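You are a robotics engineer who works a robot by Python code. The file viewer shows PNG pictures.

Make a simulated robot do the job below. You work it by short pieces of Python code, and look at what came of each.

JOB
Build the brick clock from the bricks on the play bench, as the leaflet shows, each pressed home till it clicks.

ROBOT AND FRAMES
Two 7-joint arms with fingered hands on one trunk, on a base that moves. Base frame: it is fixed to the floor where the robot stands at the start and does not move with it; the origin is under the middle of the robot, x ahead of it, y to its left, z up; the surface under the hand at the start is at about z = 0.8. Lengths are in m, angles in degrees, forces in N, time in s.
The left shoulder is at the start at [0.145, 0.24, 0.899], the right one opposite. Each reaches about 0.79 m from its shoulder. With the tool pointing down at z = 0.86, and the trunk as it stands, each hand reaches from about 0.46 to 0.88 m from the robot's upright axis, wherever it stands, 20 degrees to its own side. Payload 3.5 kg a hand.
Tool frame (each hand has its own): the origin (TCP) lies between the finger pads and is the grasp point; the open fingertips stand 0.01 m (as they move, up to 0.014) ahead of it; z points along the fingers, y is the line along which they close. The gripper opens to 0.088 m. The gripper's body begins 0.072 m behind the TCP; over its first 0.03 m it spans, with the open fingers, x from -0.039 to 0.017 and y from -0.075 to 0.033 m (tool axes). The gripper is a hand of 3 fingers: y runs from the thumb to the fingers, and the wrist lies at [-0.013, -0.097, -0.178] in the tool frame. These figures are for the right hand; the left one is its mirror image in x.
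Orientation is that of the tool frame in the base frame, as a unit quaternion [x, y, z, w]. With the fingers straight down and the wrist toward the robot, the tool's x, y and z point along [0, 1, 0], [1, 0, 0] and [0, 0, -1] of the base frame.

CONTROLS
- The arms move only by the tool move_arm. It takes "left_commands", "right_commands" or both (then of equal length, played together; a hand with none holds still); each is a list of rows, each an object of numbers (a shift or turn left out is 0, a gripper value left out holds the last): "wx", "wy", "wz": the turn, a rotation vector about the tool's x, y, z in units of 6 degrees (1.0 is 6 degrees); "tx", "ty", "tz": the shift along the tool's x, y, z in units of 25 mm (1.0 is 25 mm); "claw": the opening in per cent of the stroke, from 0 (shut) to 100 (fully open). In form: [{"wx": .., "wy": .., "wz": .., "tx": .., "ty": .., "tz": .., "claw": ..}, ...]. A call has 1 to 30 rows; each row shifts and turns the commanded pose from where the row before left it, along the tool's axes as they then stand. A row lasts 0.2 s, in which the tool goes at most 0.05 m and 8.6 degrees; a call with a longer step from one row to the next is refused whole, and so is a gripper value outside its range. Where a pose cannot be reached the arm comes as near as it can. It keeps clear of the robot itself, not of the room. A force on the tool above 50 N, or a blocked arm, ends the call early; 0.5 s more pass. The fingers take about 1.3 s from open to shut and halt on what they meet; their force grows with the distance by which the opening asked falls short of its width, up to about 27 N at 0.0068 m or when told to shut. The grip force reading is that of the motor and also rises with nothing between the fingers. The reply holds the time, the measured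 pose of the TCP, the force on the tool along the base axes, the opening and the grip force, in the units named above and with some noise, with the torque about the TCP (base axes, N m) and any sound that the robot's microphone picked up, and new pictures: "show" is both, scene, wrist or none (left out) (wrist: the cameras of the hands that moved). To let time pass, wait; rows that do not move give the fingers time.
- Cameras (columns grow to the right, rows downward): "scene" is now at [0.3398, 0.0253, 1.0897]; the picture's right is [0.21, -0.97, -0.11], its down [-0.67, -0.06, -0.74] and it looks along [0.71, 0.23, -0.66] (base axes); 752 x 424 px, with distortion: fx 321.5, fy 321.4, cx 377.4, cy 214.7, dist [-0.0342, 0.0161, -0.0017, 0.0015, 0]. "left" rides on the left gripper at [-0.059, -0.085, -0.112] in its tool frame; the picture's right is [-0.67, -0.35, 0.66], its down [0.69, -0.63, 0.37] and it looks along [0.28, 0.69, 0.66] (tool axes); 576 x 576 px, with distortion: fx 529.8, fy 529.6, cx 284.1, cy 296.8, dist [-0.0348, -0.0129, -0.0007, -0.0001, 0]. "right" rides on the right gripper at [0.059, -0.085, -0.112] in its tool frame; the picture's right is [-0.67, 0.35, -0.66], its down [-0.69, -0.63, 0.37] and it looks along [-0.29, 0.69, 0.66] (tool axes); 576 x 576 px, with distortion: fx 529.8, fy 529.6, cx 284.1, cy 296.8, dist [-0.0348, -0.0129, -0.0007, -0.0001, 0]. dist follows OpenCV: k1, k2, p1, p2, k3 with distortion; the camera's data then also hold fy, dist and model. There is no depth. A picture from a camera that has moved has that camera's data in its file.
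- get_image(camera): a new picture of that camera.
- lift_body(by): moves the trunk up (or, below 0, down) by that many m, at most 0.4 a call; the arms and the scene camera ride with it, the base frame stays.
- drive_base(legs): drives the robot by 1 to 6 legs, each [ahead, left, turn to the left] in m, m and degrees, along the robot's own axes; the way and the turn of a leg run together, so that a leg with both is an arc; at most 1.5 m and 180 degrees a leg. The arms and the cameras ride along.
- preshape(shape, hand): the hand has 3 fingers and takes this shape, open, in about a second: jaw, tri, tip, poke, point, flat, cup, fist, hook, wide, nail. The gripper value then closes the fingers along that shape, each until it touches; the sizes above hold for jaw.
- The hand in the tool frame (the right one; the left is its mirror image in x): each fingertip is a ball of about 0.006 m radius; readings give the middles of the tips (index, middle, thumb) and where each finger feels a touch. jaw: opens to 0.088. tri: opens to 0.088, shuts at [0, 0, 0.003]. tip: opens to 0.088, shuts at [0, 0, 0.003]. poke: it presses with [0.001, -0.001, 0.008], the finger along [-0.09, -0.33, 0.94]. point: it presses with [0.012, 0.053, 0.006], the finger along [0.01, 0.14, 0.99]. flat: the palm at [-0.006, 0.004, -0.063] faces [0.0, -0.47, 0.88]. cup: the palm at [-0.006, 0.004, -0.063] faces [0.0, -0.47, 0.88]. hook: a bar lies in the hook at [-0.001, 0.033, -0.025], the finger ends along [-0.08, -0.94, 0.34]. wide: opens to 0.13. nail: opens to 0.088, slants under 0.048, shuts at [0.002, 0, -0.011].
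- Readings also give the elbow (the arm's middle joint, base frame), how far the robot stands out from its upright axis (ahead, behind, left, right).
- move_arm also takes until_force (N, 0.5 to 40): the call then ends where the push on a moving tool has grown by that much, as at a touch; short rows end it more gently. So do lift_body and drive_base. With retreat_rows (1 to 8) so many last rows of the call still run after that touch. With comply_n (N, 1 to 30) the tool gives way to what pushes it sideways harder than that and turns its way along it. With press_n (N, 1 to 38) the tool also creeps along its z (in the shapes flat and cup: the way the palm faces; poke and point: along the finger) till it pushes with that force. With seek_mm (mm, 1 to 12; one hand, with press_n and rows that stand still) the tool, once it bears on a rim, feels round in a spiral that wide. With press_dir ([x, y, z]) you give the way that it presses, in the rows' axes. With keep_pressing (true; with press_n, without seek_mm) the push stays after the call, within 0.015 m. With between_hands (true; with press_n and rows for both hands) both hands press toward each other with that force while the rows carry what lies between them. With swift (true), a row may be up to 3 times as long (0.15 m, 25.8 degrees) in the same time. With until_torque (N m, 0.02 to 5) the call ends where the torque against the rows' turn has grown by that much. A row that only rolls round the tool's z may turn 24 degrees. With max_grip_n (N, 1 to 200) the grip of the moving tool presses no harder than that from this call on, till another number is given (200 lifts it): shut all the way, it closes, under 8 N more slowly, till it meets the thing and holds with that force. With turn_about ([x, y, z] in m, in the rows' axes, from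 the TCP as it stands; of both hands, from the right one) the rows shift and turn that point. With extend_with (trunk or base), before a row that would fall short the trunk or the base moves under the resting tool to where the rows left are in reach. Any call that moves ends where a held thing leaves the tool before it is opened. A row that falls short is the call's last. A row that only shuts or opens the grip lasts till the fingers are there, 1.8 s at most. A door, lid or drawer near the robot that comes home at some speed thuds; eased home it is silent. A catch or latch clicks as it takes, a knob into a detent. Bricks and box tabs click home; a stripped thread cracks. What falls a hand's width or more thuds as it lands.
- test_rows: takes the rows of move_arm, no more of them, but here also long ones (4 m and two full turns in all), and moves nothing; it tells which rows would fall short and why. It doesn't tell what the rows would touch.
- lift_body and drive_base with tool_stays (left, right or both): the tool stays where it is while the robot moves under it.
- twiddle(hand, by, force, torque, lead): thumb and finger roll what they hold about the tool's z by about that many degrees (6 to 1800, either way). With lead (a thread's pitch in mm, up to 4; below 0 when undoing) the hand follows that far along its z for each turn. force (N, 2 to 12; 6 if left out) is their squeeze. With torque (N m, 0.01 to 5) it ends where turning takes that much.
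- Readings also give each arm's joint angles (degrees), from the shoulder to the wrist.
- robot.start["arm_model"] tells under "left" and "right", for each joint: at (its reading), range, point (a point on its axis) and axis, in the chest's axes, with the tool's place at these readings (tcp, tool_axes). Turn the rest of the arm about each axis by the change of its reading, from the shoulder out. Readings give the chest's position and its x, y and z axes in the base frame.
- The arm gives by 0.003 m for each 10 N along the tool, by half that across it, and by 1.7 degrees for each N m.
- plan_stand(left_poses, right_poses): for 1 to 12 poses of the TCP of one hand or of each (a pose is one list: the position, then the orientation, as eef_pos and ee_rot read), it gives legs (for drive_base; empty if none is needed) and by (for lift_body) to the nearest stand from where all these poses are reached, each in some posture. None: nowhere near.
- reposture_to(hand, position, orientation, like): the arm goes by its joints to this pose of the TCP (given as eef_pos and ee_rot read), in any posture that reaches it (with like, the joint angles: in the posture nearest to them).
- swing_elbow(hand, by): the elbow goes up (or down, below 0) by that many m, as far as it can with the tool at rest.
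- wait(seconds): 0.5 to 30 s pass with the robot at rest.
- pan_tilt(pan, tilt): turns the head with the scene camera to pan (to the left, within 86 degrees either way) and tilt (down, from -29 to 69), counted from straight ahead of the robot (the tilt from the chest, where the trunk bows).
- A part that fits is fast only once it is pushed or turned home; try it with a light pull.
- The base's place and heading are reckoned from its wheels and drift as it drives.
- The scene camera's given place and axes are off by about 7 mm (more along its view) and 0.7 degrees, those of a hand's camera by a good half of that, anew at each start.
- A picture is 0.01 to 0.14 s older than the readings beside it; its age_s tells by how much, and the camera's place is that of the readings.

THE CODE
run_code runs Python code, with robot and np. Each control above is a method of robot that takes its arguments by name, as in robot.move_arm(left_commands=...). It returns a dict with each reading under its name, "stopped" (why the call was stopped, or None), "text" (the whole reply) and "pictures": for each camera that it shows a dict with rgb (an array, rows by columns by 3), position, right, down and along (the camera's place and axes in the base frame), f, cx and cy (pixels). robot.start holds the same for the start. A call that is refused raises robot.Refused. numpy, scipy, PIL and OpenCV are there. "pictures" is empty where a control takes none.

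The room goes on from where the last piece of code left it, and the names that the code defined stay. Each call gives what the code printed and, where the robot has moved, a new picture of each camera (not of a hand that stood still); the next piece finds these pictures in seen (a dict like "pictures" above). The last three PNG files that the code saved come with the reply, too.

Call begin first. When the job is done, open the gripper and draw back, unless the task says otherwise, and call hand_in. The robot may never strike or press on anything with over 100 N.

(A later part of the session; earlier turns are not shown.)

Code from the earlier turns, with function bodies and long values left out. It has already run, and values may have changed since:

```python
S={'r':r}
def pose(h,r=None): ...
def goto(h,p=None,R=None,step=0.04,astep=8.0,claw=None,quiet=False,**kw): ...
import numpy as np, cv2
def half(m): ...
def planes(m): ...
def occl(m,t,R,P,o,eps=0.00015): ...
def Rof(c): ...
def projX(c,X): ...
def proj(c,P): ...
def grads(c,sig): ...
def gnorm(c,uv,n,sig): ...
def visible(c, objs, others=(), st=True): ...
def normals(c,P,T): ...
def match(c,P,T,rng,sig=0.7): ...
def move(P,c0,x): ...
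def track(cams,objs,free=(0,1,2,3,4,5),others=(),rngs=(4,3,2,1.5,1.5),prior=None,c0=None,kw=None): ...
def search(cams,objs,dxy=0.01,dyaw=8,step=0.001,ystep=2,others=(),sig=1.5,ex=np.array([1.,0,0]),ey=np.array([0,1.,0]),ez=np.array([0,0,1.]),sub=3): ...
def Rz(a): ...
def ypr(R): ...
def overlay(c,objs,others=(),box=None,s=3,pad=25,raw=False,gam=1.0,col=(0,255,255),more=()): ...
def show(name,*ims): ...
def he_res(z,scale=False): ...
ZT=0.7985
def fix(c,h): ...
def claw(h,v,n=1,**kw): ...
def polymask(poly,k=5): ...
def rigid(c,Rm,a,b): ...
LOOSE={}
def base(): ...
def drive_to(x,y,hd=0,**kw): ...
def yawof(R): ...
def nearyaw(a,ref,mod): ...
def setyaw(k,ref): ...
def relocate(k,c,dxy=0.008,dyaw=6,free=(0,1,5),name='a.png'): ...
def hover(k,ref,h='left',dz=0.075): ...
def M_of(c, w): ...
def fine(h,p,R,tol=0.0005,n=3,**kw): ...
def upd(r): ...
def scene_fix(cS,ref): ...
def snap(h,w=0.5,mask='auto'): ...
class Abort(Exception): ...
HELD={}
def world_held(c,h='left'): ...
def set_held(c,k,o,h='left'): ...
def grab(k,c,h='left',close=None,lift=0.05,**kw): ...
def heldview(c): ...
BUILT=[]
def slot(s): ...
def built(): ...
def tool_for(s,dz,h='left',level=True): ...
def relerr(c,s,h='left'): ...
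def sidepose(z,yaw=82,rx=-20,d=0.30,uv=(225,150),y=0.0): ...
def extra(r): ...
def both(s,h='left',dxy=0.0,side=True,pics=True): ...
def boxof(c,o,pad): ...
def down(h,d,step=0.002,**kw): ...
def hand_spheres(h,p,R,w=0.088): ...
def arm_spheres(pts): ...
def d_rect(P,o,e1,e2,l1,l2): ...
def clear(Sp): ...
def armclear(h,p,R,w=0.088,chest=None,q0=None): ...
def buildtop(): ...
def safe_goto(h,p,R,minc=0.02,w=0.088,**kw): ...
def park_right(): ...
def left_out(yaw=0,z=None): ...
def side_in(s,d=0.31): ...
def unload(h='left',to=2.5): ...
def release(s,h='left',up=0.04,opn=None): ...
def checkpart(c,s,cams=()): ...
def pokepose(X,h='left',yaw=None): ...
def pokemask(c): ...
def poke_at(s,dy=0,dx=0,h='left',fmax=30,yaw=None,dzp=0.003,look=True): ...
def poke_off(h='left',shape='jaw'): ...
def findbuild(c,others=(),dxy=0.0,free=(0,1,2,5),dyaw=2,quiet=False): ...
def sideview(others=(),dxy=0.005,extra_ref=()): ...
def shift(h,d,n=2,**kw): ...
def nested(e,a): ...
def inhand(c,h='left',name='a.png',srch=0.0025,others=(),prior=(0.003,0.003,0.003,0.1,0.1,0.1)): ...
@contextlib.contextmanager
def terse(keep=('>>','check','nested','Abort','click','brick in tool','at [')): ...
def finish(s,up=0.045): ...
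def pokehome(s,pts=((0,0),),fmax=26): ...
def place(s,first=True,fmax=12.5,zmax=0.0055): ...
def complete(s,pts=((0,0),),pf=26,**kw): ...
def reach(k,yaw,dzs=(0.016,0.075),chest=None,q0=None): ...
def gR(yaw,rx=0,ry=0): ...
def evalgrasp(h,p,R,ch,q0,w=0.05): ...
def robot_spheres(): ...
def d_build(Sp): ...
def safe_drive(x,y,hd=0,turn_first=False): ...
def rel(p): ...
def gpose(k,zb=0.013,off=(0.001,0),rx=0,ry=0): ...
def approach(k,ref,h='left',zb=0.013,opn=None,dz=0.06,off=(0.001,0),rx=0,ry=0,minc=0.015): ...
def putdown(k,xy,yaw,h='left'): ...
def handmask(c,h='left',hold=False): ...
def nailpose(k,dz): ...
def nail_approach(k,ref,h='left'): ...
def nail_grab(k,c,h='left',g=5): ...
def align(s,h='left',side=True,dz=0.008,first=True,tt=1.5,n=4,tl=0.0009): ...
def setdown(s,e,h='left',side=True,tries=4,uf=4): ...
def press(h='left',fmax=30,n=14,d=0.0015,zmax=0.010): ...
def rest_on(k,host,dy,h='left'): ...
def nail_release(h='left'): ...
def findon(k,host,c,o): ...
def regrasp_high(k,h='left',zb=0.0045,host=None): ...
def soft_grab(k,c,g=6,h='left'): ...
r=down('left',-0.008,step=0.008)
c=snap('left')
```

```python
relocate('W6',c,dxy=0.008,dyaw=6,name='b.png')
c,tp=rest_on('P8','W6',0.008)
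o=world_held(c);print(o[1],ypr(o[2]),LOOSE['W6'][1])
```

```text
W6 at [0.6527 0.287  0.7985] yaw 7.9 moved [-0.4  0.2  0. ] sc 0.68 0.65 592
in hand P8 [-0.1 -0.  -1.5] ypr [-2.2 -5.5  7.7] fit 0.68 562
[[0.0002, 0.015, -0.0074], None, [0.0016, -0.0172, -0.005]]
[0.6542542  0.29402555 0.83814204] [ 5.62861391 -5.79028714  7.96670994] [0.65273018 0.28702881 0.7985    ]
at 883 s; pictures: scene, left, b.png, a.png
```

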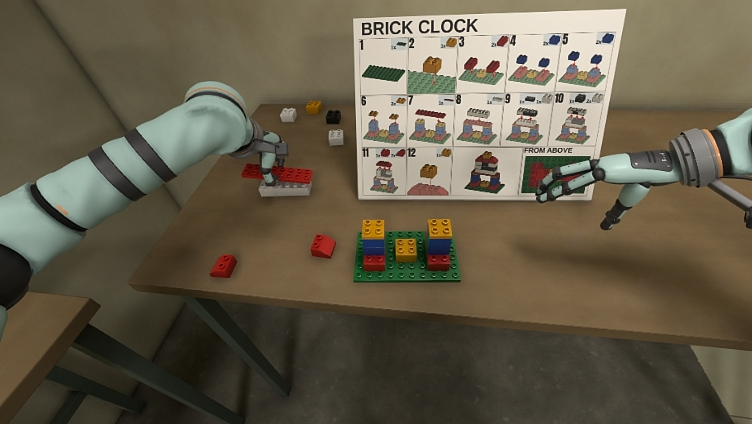

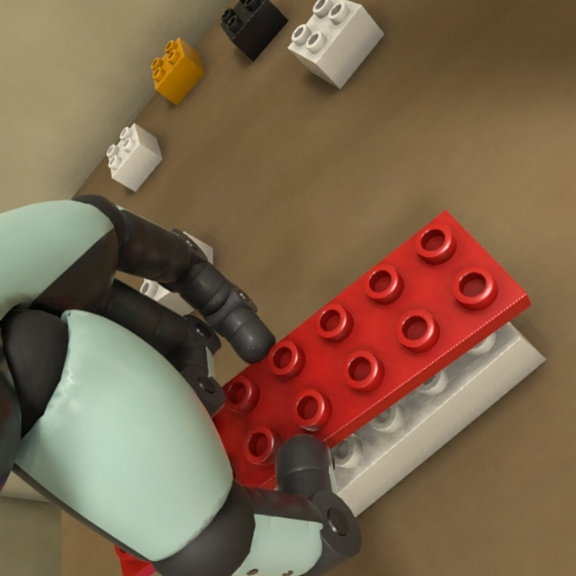

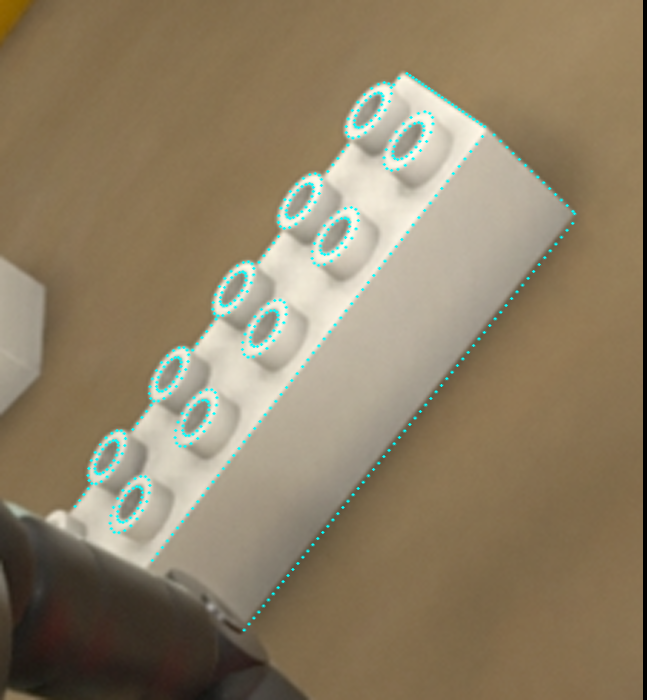

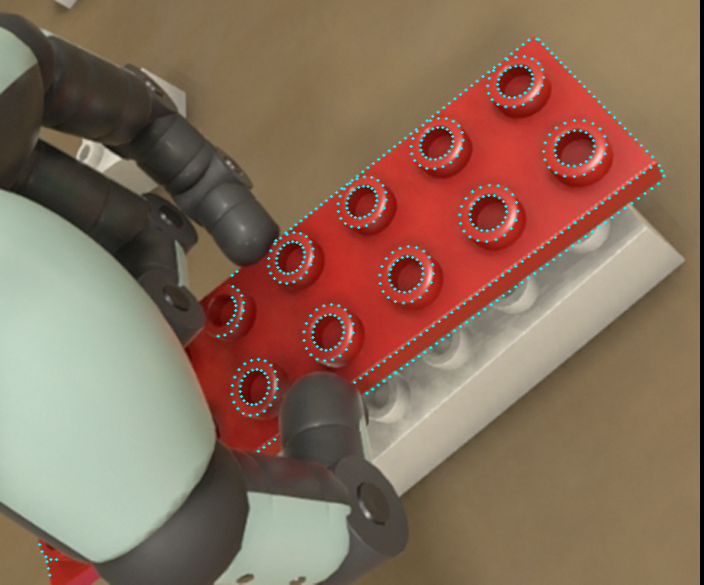

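```python
p,Rt=tp(0.006);r=goto('left',p,Rt,step=0.005,until_force=2)
r=down('left',0.0075,step=0.001,until_force=2)
c=snap('left');inhand(c,'left',srch=0.004);o=world_held(c);print(o[1],ypr(o[2]),S['r'].get('left_touch'),S['r']['left_mean force'])
```

```text
left t 884.3 p [0.6521 0.2944 0.8275] yaw 7.9 z [-0.005  0.004 -1.   ] F [-0.4, 0.4, 0.6] open 0.0265 gf 5.7 stop None
left t 886.1 p [0.6511 0.2946 0.8216] yaw 7.9 z [-0.005  0.004 -1.   ] F [0.0, -0.7, 1.3] open 0.0263 gf 5.0 stop None
in hand P8 [ 1.2  0.4 -0.4] ypr [-0.  -8.3  4.2] fit 0.37 554
[0.65129309 0.29575312 0.82198962] [ 7.81778502 -8.05513413  4.511035  ] [[-0.0006, 0.0153, -0.0098], None, [0.0007, -0.0167, -0.0061]] [-0.04, 0.41, 1.17]
at 887 s; pictures: scene, left, a.png
```

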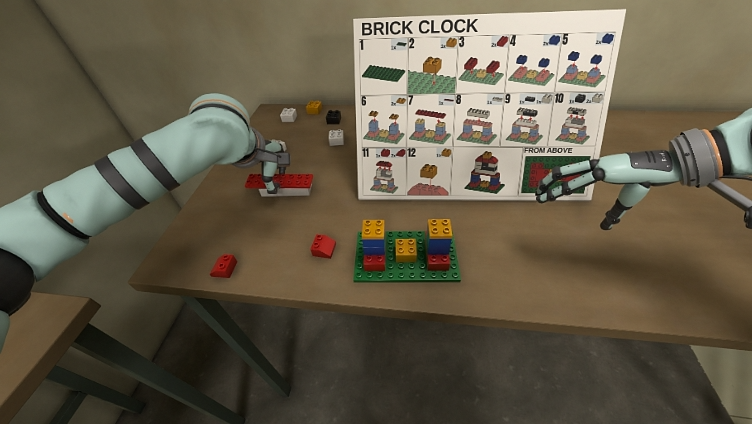

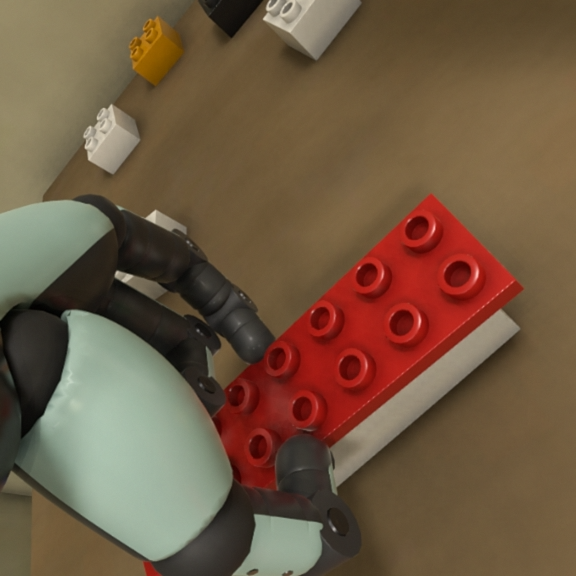

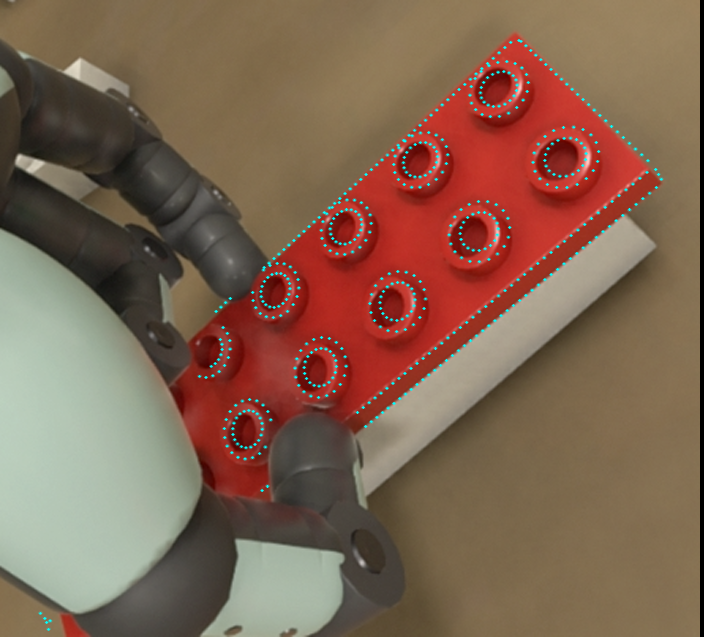

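```python
for i in range(2): inhand(c,'left',srch=0.003)
o=world_held(c);print(o[1],ypr(o[2]))
nail_release();del HELD['left']
c=snap('left');findon('P8','W6',c,o)
```

```text
in hand P8 [ 1.1 -0.4 -0.8] ypr [-1.9 -6.2  0.1] fit 0.7 551
in hand P8 [ 1.1 -0.4 -0.8] ypr [-1.9 -6.2  0.1] fit 0.7 565
[0.65056092 0.29555361 0.82240119] [ 5.9254815  -5.92269345  0.33177685]
0.0428 None
left t 890.2 p [0.6511 0.296  0.8639] yaw 7.9 z [-0.005  0.004 -1.   ] F [0.1, 0.0, 1.3] open 0.043 gf 0.1 stop None
W6 at [0.6567 0.2799 0.7985] yaw 4.4 moved [ 4.  -7.1  0. ] sc 0.44 0.19 737
P8 at [0.6493 0.2948 0.8219] yaw 6.3 moved [-0.3  0.3  0. ] sc 0.69 0.67 747
on host [-6.2 15.5 23.4] 1.8
at 891 s; pictures: scene, left, a.png
```

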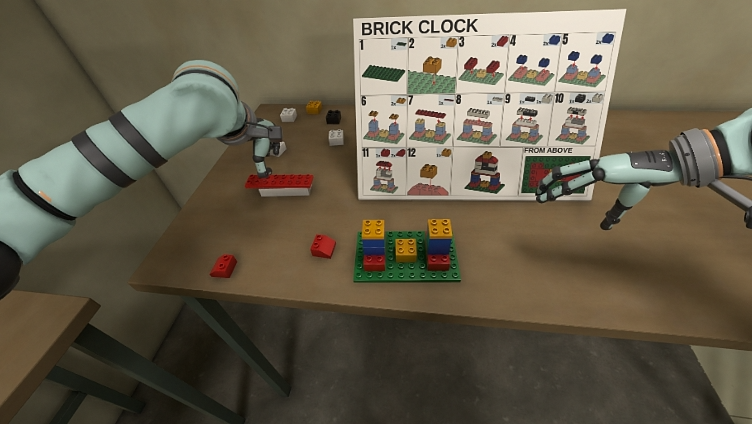

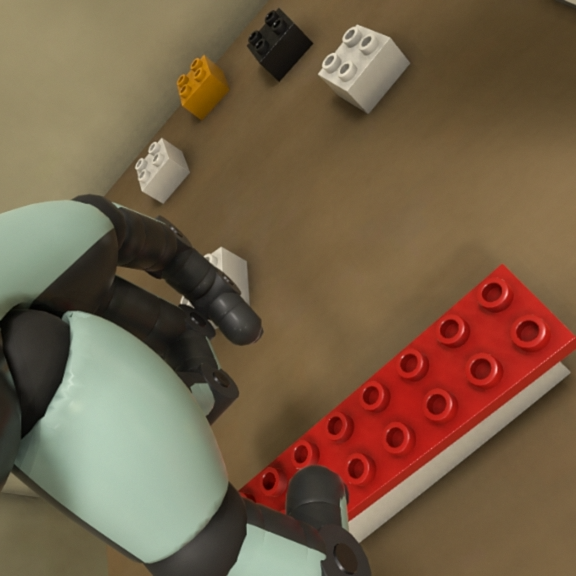

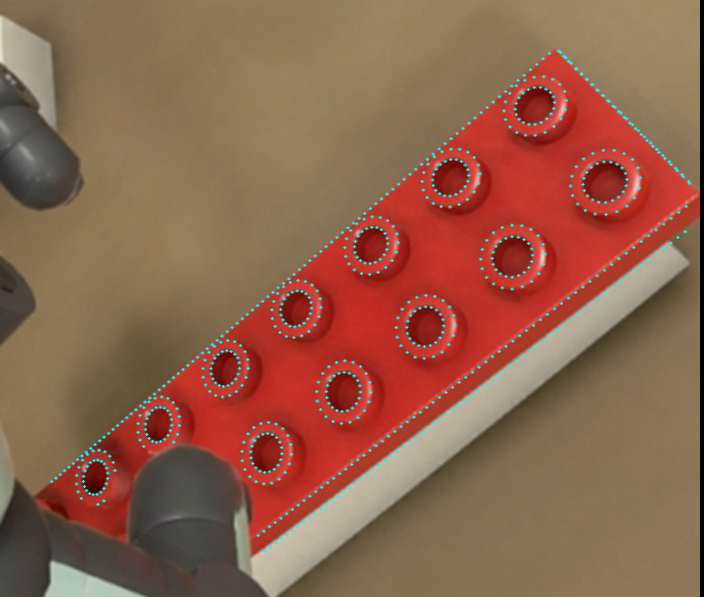

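```python
LOOSE['W6']=(LOOSE['W6'][0],np.array([0.6527,0.287,ZT]),Rz(7.9))
r=upd(robot.preshape(shape='jaw',hand='left'));extra(r)
r=claw('left',55,max_grip_n=200)
c=regrasp_high('P8',zb=0.004)
```

```text
fine 1 [ 0.3 -0.5 -1.1] [-0.27  0.39 -0.45] F [0.3, 0.0, 0.0] None
P8 at [0.6498 0.2948 0.8219] yaw 6.2 moved [0.5 0.  0. ] sc 0.63 0.61 704
  free fit [ 0.4  0.2 -0.7] [ 0.3 -0.5  0.1] 0.69
fine 1 [ 0.6 -0.8  0.2] [-0.26  0.23  0.07] F [1.1, 0.0, 0.7] None
P8 at [0.6511 0.2938 0.8219] yaw 6.2 moved [ 1.4 -1.   0. ] sc 0.67 0.55 682
  free fit [-0.3 -0.   0.5] [ 0.3 -0.5  0.2] 0.68
fine 2 [0.6 0.3 0.3] [ 0.08  0.09 -0.16] F [-0.7, 0.0, 0.1] None
P8 at [0.65   0.2941 0.8219] yaw 6.2 moved [-1.2  0.3  0. ] sc 0.66 0.59 653
  free fit [ 0.4  0.2 -0.5] [ 0.3 -0.5  0.2] 0.66
in tool [ 1.2 -1.7  7.3] [[-0.0054, 0.0296, 0.003], [0.009, 0.0298, 0.0039], [0.0, -0.0309, 0.0033]]
at 903 s; pictures: scene, left, a.png
```

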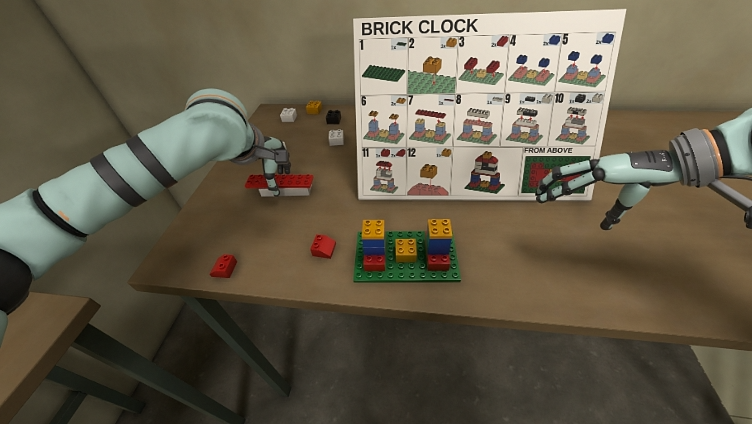

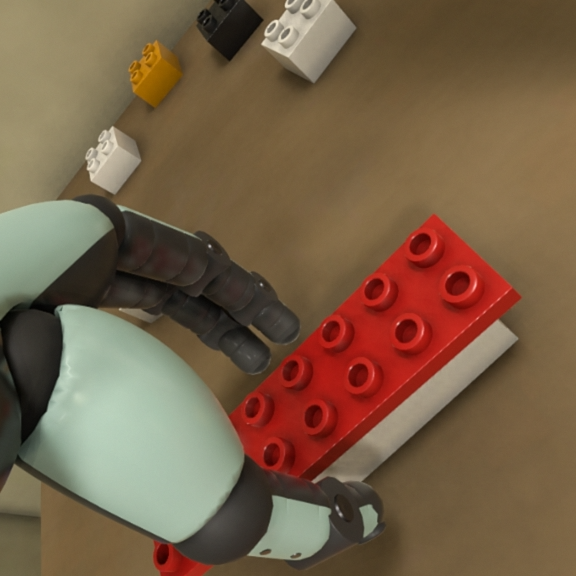

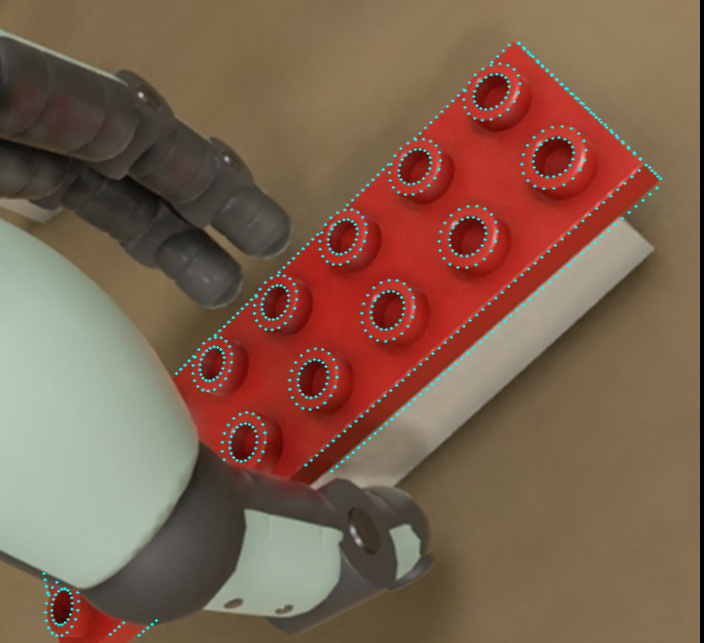

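```python
c=soft_grab('P8',c)
```

```text
left t 905.6 p [0.6518 0.293  0.8292] yaw 6.0 z [-0.001  0.001 -1.   ] F [-0.3, 0.2, 0.0] open 0.0277 gf 6.1 stop None
[[-0.0064, 0.0144, 0.0032], [0.0088, 0.0152, 0.0028], [0.0003, -0.0157, 0.0014]]
left t 906.4 p [0.6512 0.2916 0.8323] yaw 6.0 z [-0.001  0.001 -1.   ] F [-0.2, -1.0, 0.3] open 0.0275 gf 6.4 stop None
in hand P8 [ 2.3 -0.4  6.8] ypr [ 0.8 -0.5  0.7] fit 0.68 585
[[-0.0063, 0.0151, 0.0025], [0.0087, 0.0141, 0.0035], [-0.0001, -0.0163, 0.0033]] 5.6 [0.65065476 0.29390112 0.82544745]
at 907 s; pictures: scene, left, a.png
```

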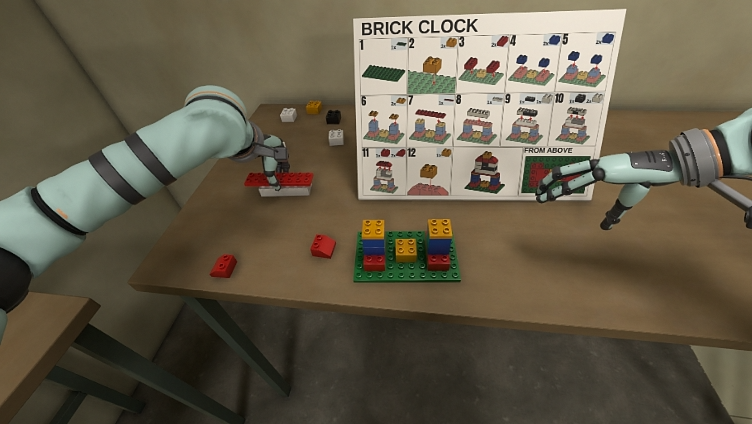

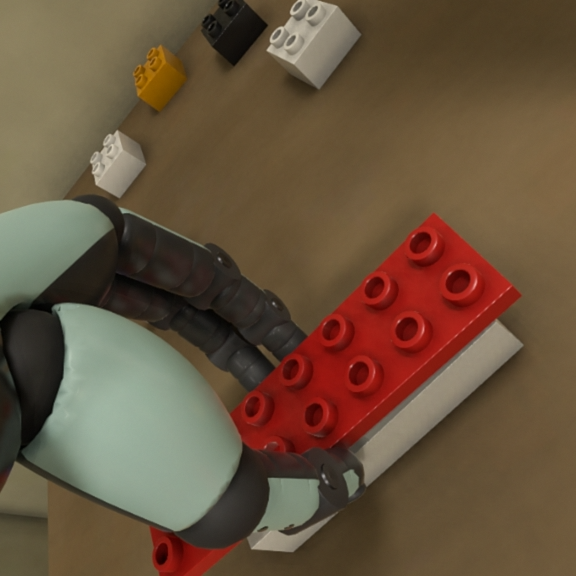

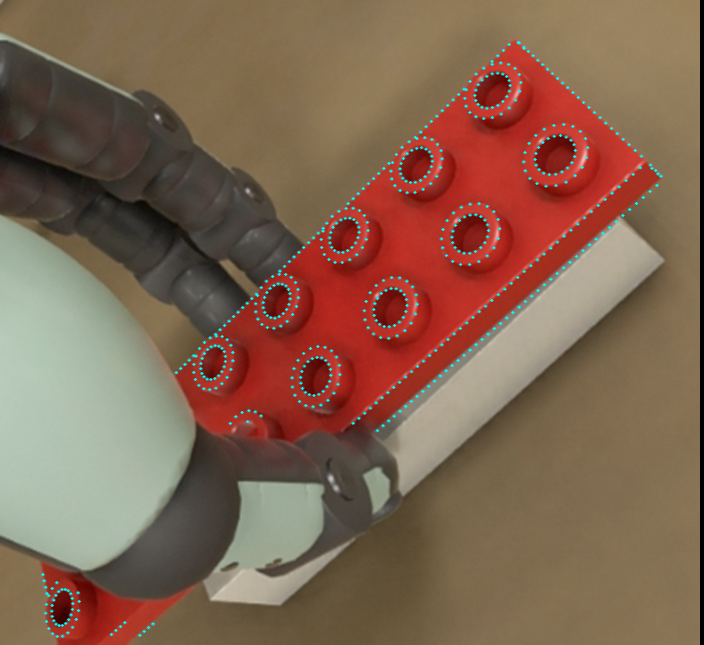

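```python
del LOOSE['P8']
p0,R0=pose('left');goto('left',[p0[0],p0[1],0.925],R0,step=0.015)
c,e,a=align('P8',dz=0.009,tl=0.0009)
```

```text
left t 909.2 p [0.6494 0.2913 0.9263] yaw 6.0 z [-0.001  0.001 -1.   ] F [0.7, -0.6, -0.5] open 0.0275 gf 5.9 stop None
in hand P8 [ 1.6 -0.2  7.1] ypr [1.1 0.4 0.6] fit 0.69 589
build [525.  38. 798.] 7.84 moved [-0.2  0.5 -0.8] fit 0.53 1580
  brick vs slot (mm) [ 1.49  0.46 32.19] ypr [ 0.3  0.7 -0.1]
  brick vs slot (mm) [ 1.49  0.46 32.19] ypr [ 0.3  0.7 -0.1]
in hand P8 [ 4.1 -0.4  6.5] ypr [0.7 0.4 0.3] fit 0.68 581
build [525.4  38.4 798.9] 7.83 moved [0.4 0.5 0.9] fit 0.52 1343
  brick vs slot (mm) [-1.54 -0.04  9.12] ypr [-0.5  0.3 -0.2]
side [-2.7 -2.8 -3.3] [-0.02  0.34 -0.05] 0.45 2735
two views: in tool [ 4.1 -0.5  6.4] 0.5 1549
  brick vs slot (mm) [-1.64 -0.07  9.25] ypr [-0.6  0.4 -0.2]
in hand P8 [ 1.4 -0.1  7.4] ypr [0.7 0.6 0.6] fit 0.66 591
build [525.5  38.2 798.9] 7.79 moved [ 0.1 -0.2 -0. ] fit 0.51 1346
  brick vs slot (mm) [-0.34 -0.01  8.54] ypr [-0.  -0.1  0. ]
side [-2.8 -2.6 -3.3] [ 0.02  0.32 -0.07] 0.44 2731
two views: in tool [ 1.4 -0.1  7.3] 0.5 1558
  brick vs slot (mm) [-0.41 -0.04  8.61] ypr [-0.1 -0.  -0.1]
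at 918 s; pictures: scene, right, left, a.png
```

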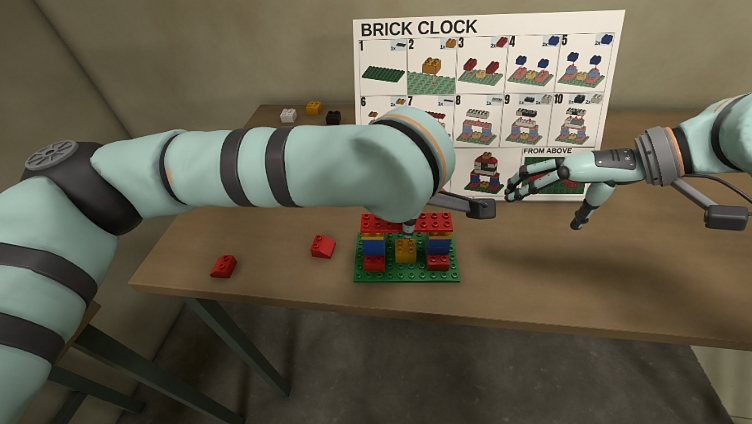

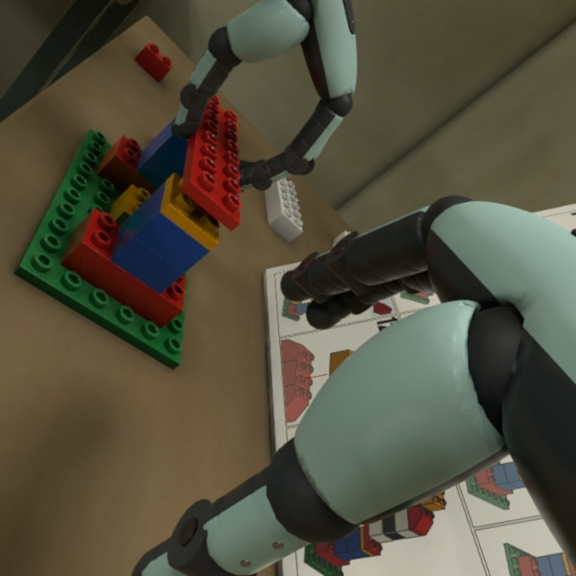

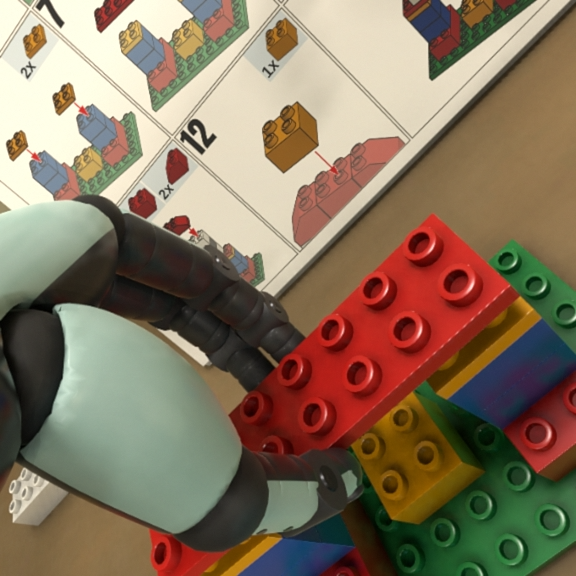

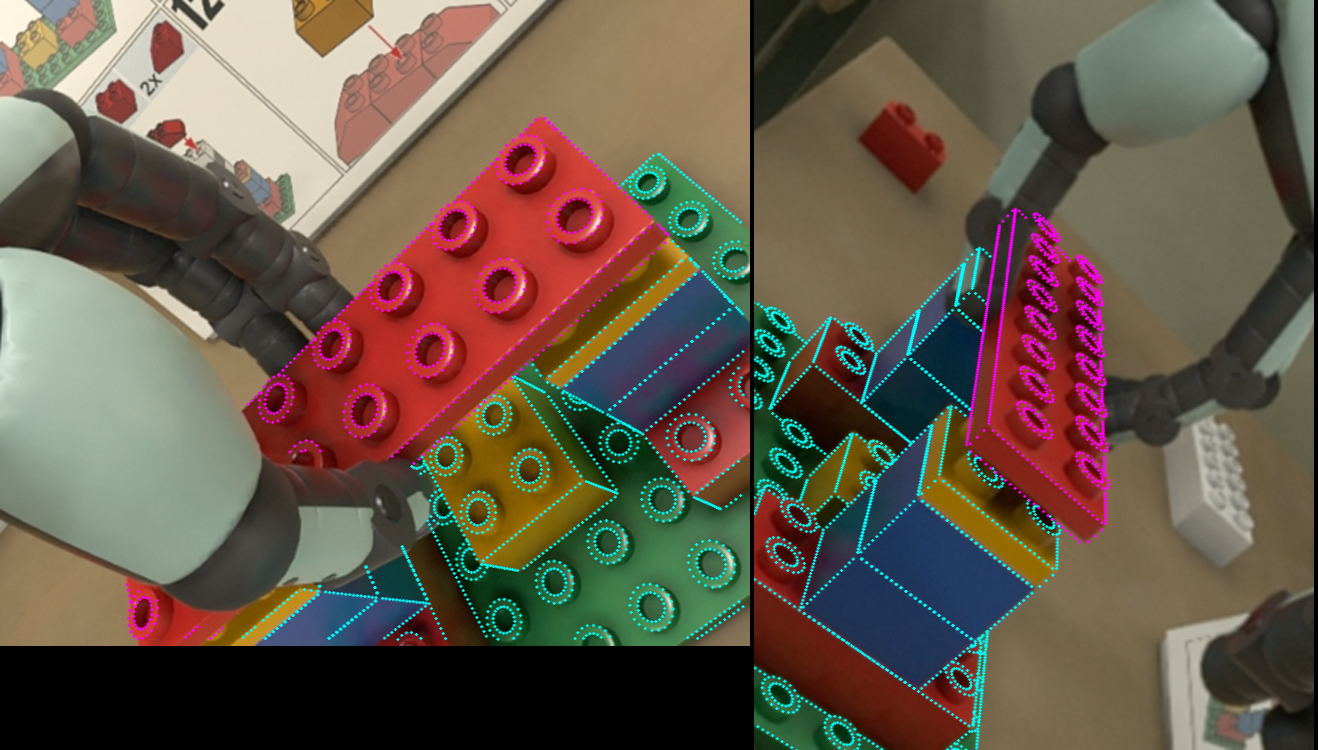

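```python
c,e,a=setdown('P8',e,uf=2.5,tries=2)
```

```text
>> stopped in row 8 (left hand): the force on the tool changed by as much as was asked; the commanded pose now lies on the row's line, as far along as the tool got
left t 920.0 p [0.5259 0.0365 0.8792] yaw 7.1 z [ 0.015 -0.008 -1.   ] F [0.3, 0.8, 0.5] open 0.0281 gf 5.8 stop stopped in row 8 (left hand): the force on the tool changed by as much as was asked; the commanded pose now lies on the row's line, as far along as the tool got
in hand P8 [-0.  -0.2  7.1] ypr [0.7 0.7 0.9] fit 0.67 597
build [525.7  36.4 798.5] 7.86 moved [ 0.1 -1.8 -0.4] fit 0.53 1295
  brick vs slot (mm) [ 0.17 -0.04  3.31] ypr [ 0.  -0.1  0.3]
side [-2.7 -1.2 -2.8] [ 0.    0.33 -0.09] 0.45 2583
two views: in tool [-0.1 -0.3  7. ] 0.5 1572
  brick vs slot (mm) [ 0.08 -0.08  3.4 ] ypr [-0.  -0.   0.2]
nested True
at 921 s; pictures: scene, left, a.png
```

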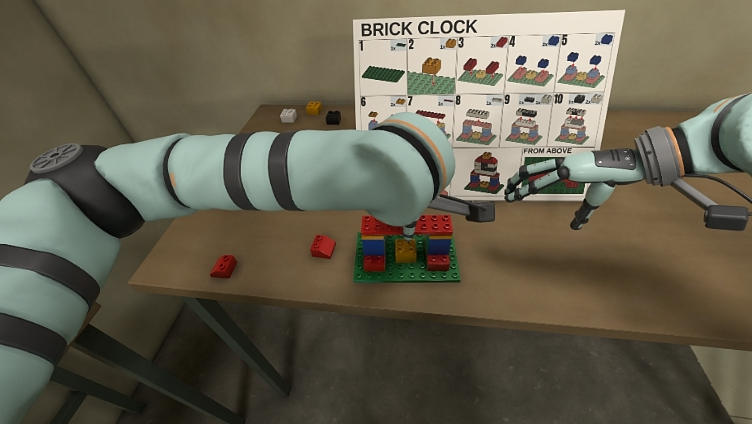

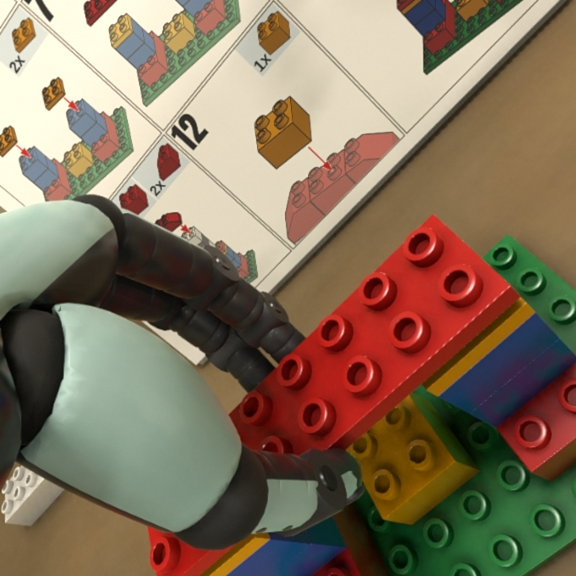

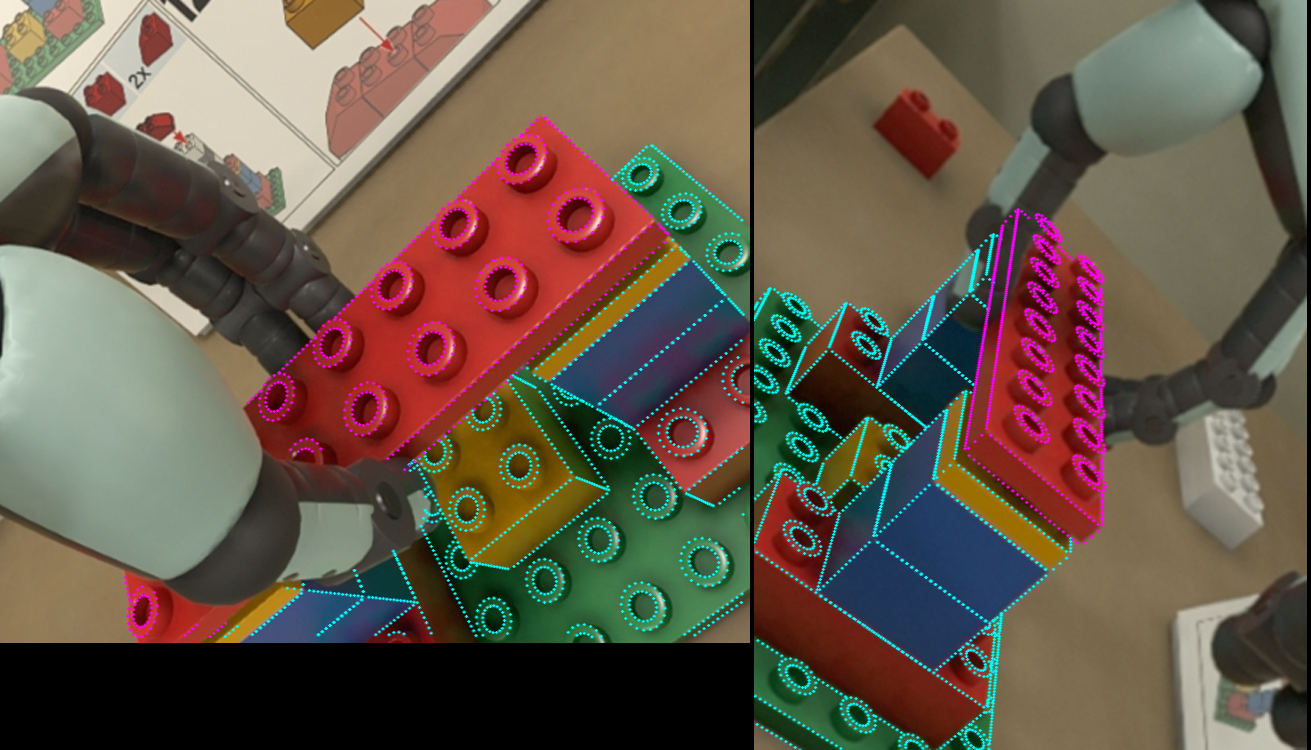

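```python
dz=finish('P8')
r=upd(robot.preshape(shape='poke',hand='left'));extra(r);print(r['left_fingertips'],pose('left')[0])
```

```text
build [523.9  37.3 799. ] 7.74 moved [-1.7  0.9  0.5] fit 0.52 958
check P8 dz 3.11 mm tilt [0.2 0.6] 0.48 1662
[[-0.0012, 0.0041, 0.0043], [0.0079, -0.0023, -0.0351], [-0.0098, -0.0002, -0.0308]] [0.5259 0.0359 0.9238]
at 926 s; pictures: scene, left, b.png
```

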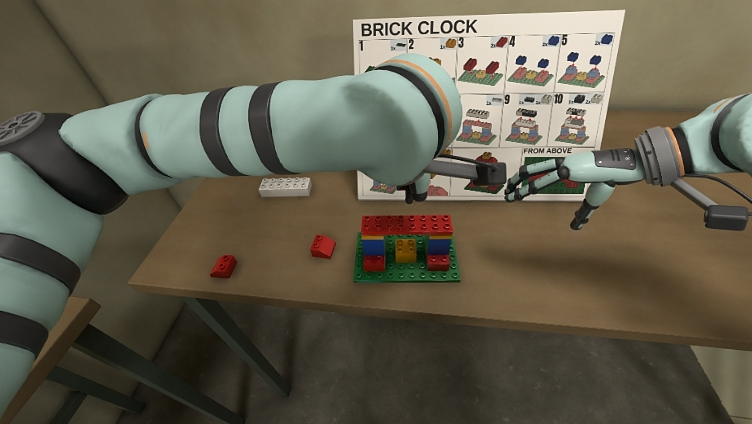

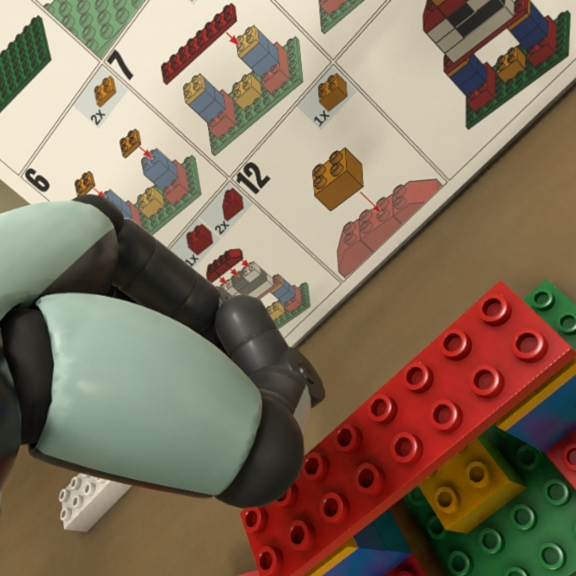

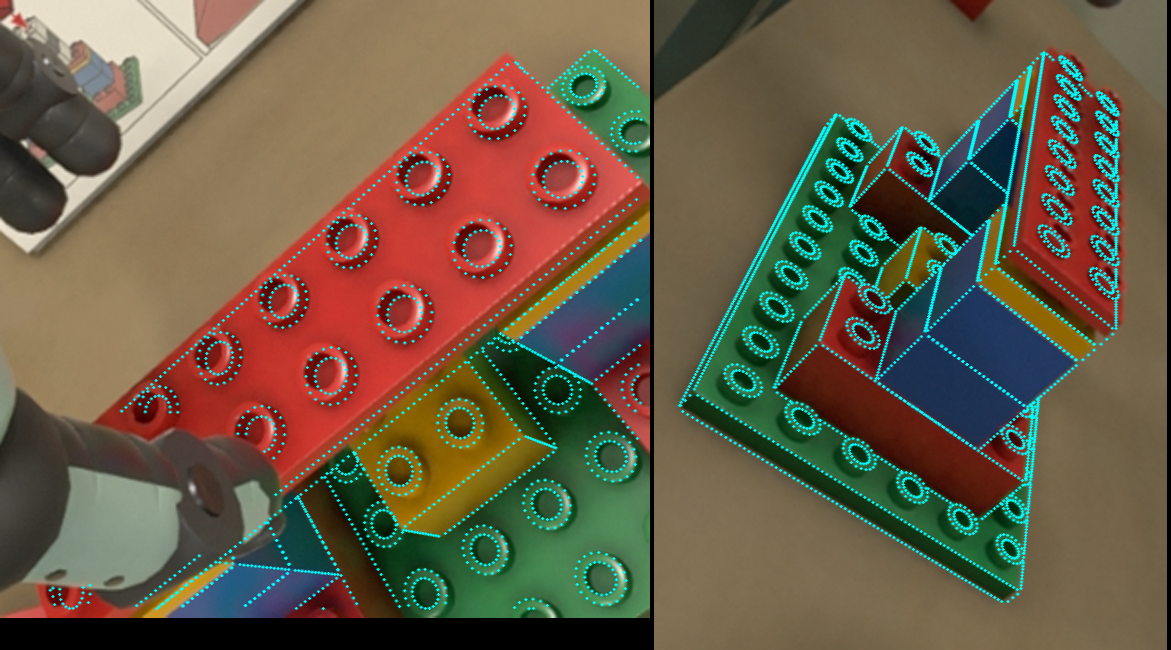

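```python
ok=poke_at('P8',dx=0,dy=0,fmax=27);print(ok)
```

```text
build [525.   38.3 799.5] 8.01 moved [1.1 0.9 0.5] fit 0.52 796
fine 1 [-0.5  0.6  1.5] [-0.32 -0.04 -0.47] F [0.3, -0.6, 0.1] None
  >> stopped in row 13 (left hand): the force on the tool changed by as much as was asked; the commanded pose now lies on the row's line, as far along as the tool got
left t 933.0 p [0.5241 0.0399 0.8882] yaw 9.0 z [ 0.316 -0.03  -0.948] F [-0.2, -1.2, 1.0] open 0.0 gf 0.0 stop stopped in row 13 (left hand): the force on the tool changed by as much as was asked; the commanded pose now lies on the row's line, as far along as the tool got
  tip vs top [ 1.5 -1.1  3.4]
  press dz -1.2 F [0.9, -0.9, 4.4] gf 0.1 tip [-0.0018, 0.0015, 0.0033]
  press dz -1.2 F [0.2, -0.8, 8.1] gf 0.1 tip [-0.0018, 0.0015, 0.0033]
  press dz -1.7 F [-0.4, 1.8, 12.8] gf 0.1 tip [-0.002, 0.0009, 0.0035]
  press dz -1.5 F [0.7, 0.2, 15.0] gf 0.1 tip [-0.002, 0.0009, 0.0035]
  press dz -2.7 F [1.6, -0.9, 15.5] gf 0.0 tip [-0.0016, 0.0018, 0.0027]
  press dz -4.3 F [3.9, 0.6, 20.1] gf 0.1 tip [-0.0021, 0.0, 0.0029]
  press dz -4.3 F [1.9, -0.9, 24.7] gf 0.0 tip [-0.0021, 0.0, 0.0029]
  press dz -4.4 F [0.5, 0.5, 27.4] gf 0.0 tip [-0.0021, 0.0, 0.0029]
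[-0.0021, 0.0, 0.0029]
False
at 938 s; pictures: scene, left
```

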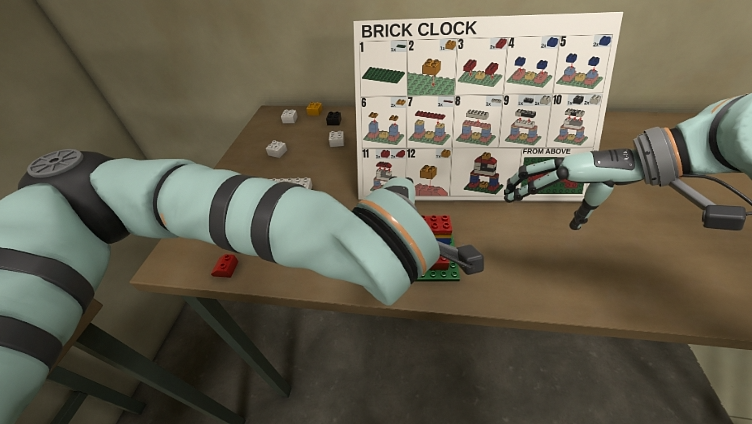

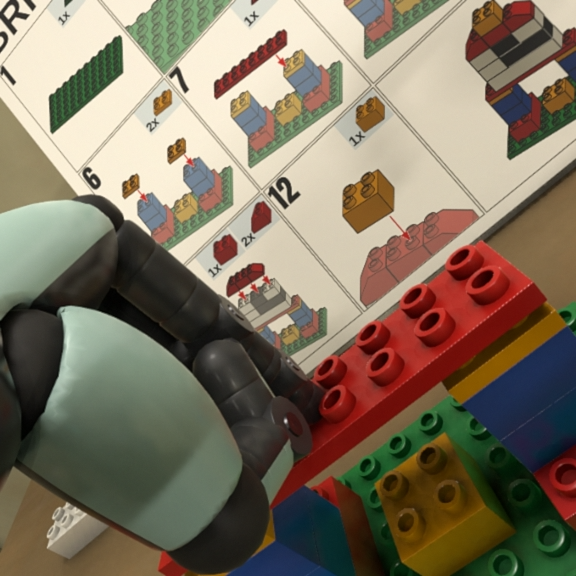

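```python
unload('left');down('left',-0.018,step=0.006)
c=snap('left',mask=pokemask(None));sv=list(BUILT);BUILT.remove('P8');findbuild(c,[slot('P8')],dxy=0.003,dyaw=0);c2=sideview([slot('P8')]);BUILT[:]=sv
checkpart(c,'P8',[c2])
show('b.png',overlay(c,built(),s=-650,gam=0.8),overlay(c2,built(),s=-650,gam=0.8,raw=True))
```

```text
left t 940.6 p [0.5248 0.0398 0.8846] yaw 8.9 z [ 0.317 -0.029 -0.948] F [0.5, 1.5, 2.7] open 0.0 gf 0.1 stop None
left t 941.6 p [0.5252 0.0409 0.9013] yaw 8.9 z [ 0.314 -0.029 -0.949] F [-0.1, 0.0, 0.5] open 0.0 gf 0.1 stop None
build [524.1  37.8 799.9] 8.09 moved [-0.9 -0.5  0.4] fit 0.56 708
side [-1.9 -2.3 -2.4] [-0.18  0.31 -0.01] 0.49 2543
check P8 dz 1.56 mm tilt [-0.5  6.4] 0.48 1571
at 943 s; pictures: scene, left, b.png
```

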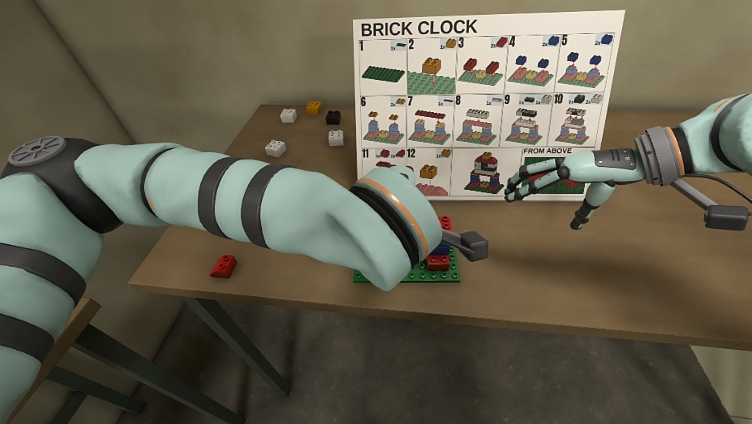

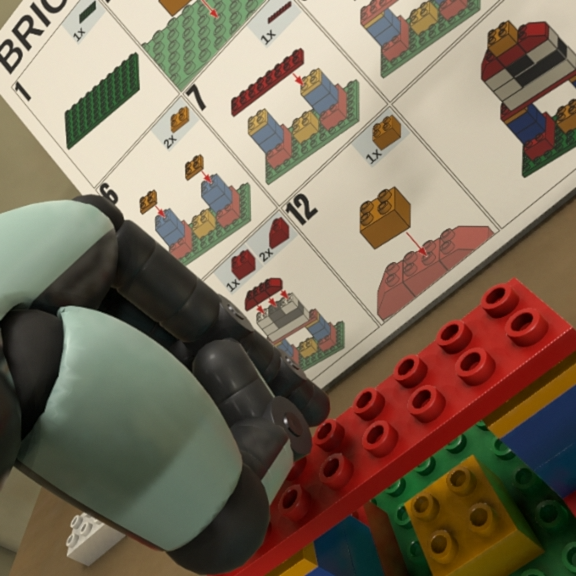

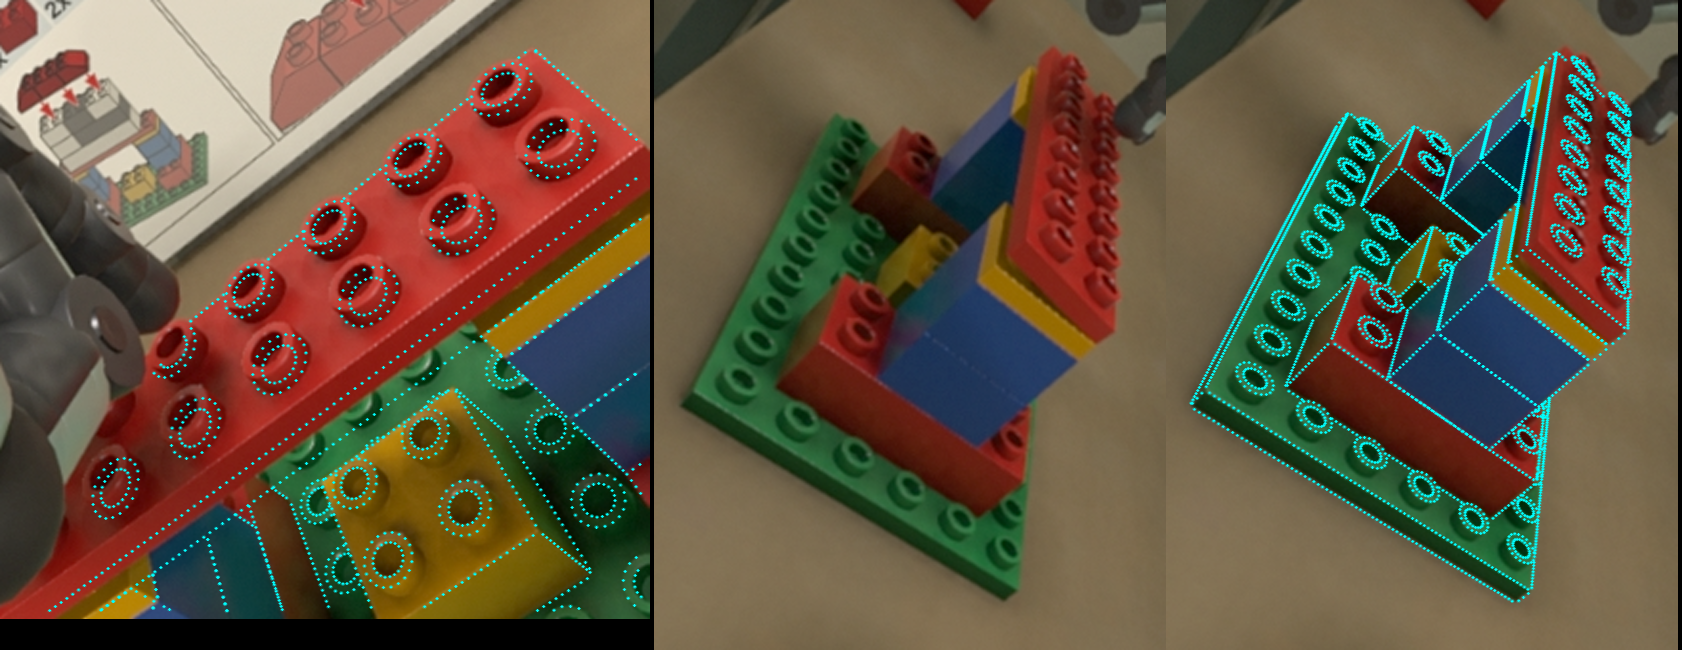

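```python
ok=poke_at('P8',dx=-0.007,dy=0,fmax=27,look=False);print(ok)
```

```text
fine 1 [ 0.5  0.2 -2. ] [-0.01 -0.17 -0.35] F [0.4, -0.1, -0.5] None
  >> stopped in row 8 (left hand): the force on the tool changed by as much as was asked; the commanded pose now lies on the row's line, as far along as the tool got
left t 947.5 p [0.5157 0.0389 0.8902] yaw 9.1 z [ 0.318 -0.024 -0.948] F [-0.1, 0.1, 0.2] open 0.0 gf 0.0 stop stopped in row 8 (left hand): the force on the tool changed by as much as was asked; the commanded pose now lies on the row's line, as far along as the tool got
  tip vs top [-0.   0.3  5.5]
  press dz -1.3 F [-1.2, -0.4, 1.6] gf 0.2 tip [-0.002, -0.0002, 0.0029]
  press dz -1.7 F [-0.2, -0.7, 4.5] gf 0.2 tip [-0.0016, 0.0009, 0.0033]
  press dz -4.2 F [0.4, -0.6, 7.1] gf 0.0 tip [-0.0016, 0.0009, 0.0033]
  press dz -2.7 F [-1.9, -0.2, 11.2] gf 0.1 tip [-0.0028, 0.0005, 0.002]
  press dz -3.6 F [-2.0, 0.3, 13.9] gf 0.0 tip [-0.0018, 0.0001, 0.0028]
  press dz -6.0 F [-3.0, 0.5, 15.8] gf 0.1 tip [-0.0024, -0.0007, 0.0022]
  >> heard: pop
  press dz -6.4 F [-3.9, -0.6, 16.4] gf 0.0 tip [-0.0024, 0.0008, 0.0032]
  press dz -6.6 F [1.4, -1.0, 22.3] gf 0.0 tip [-0.0011, 0.0009, 0.0023]
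  >> heard: click
  press dz -6.4 F [5.4, -3.7, 26.5] gf 0.0 tip [-0.0032, -0.0018, 0.002]
[-0.0032, -0.0018, 0.002]
True
at 954 s; pictures: scene, left
```

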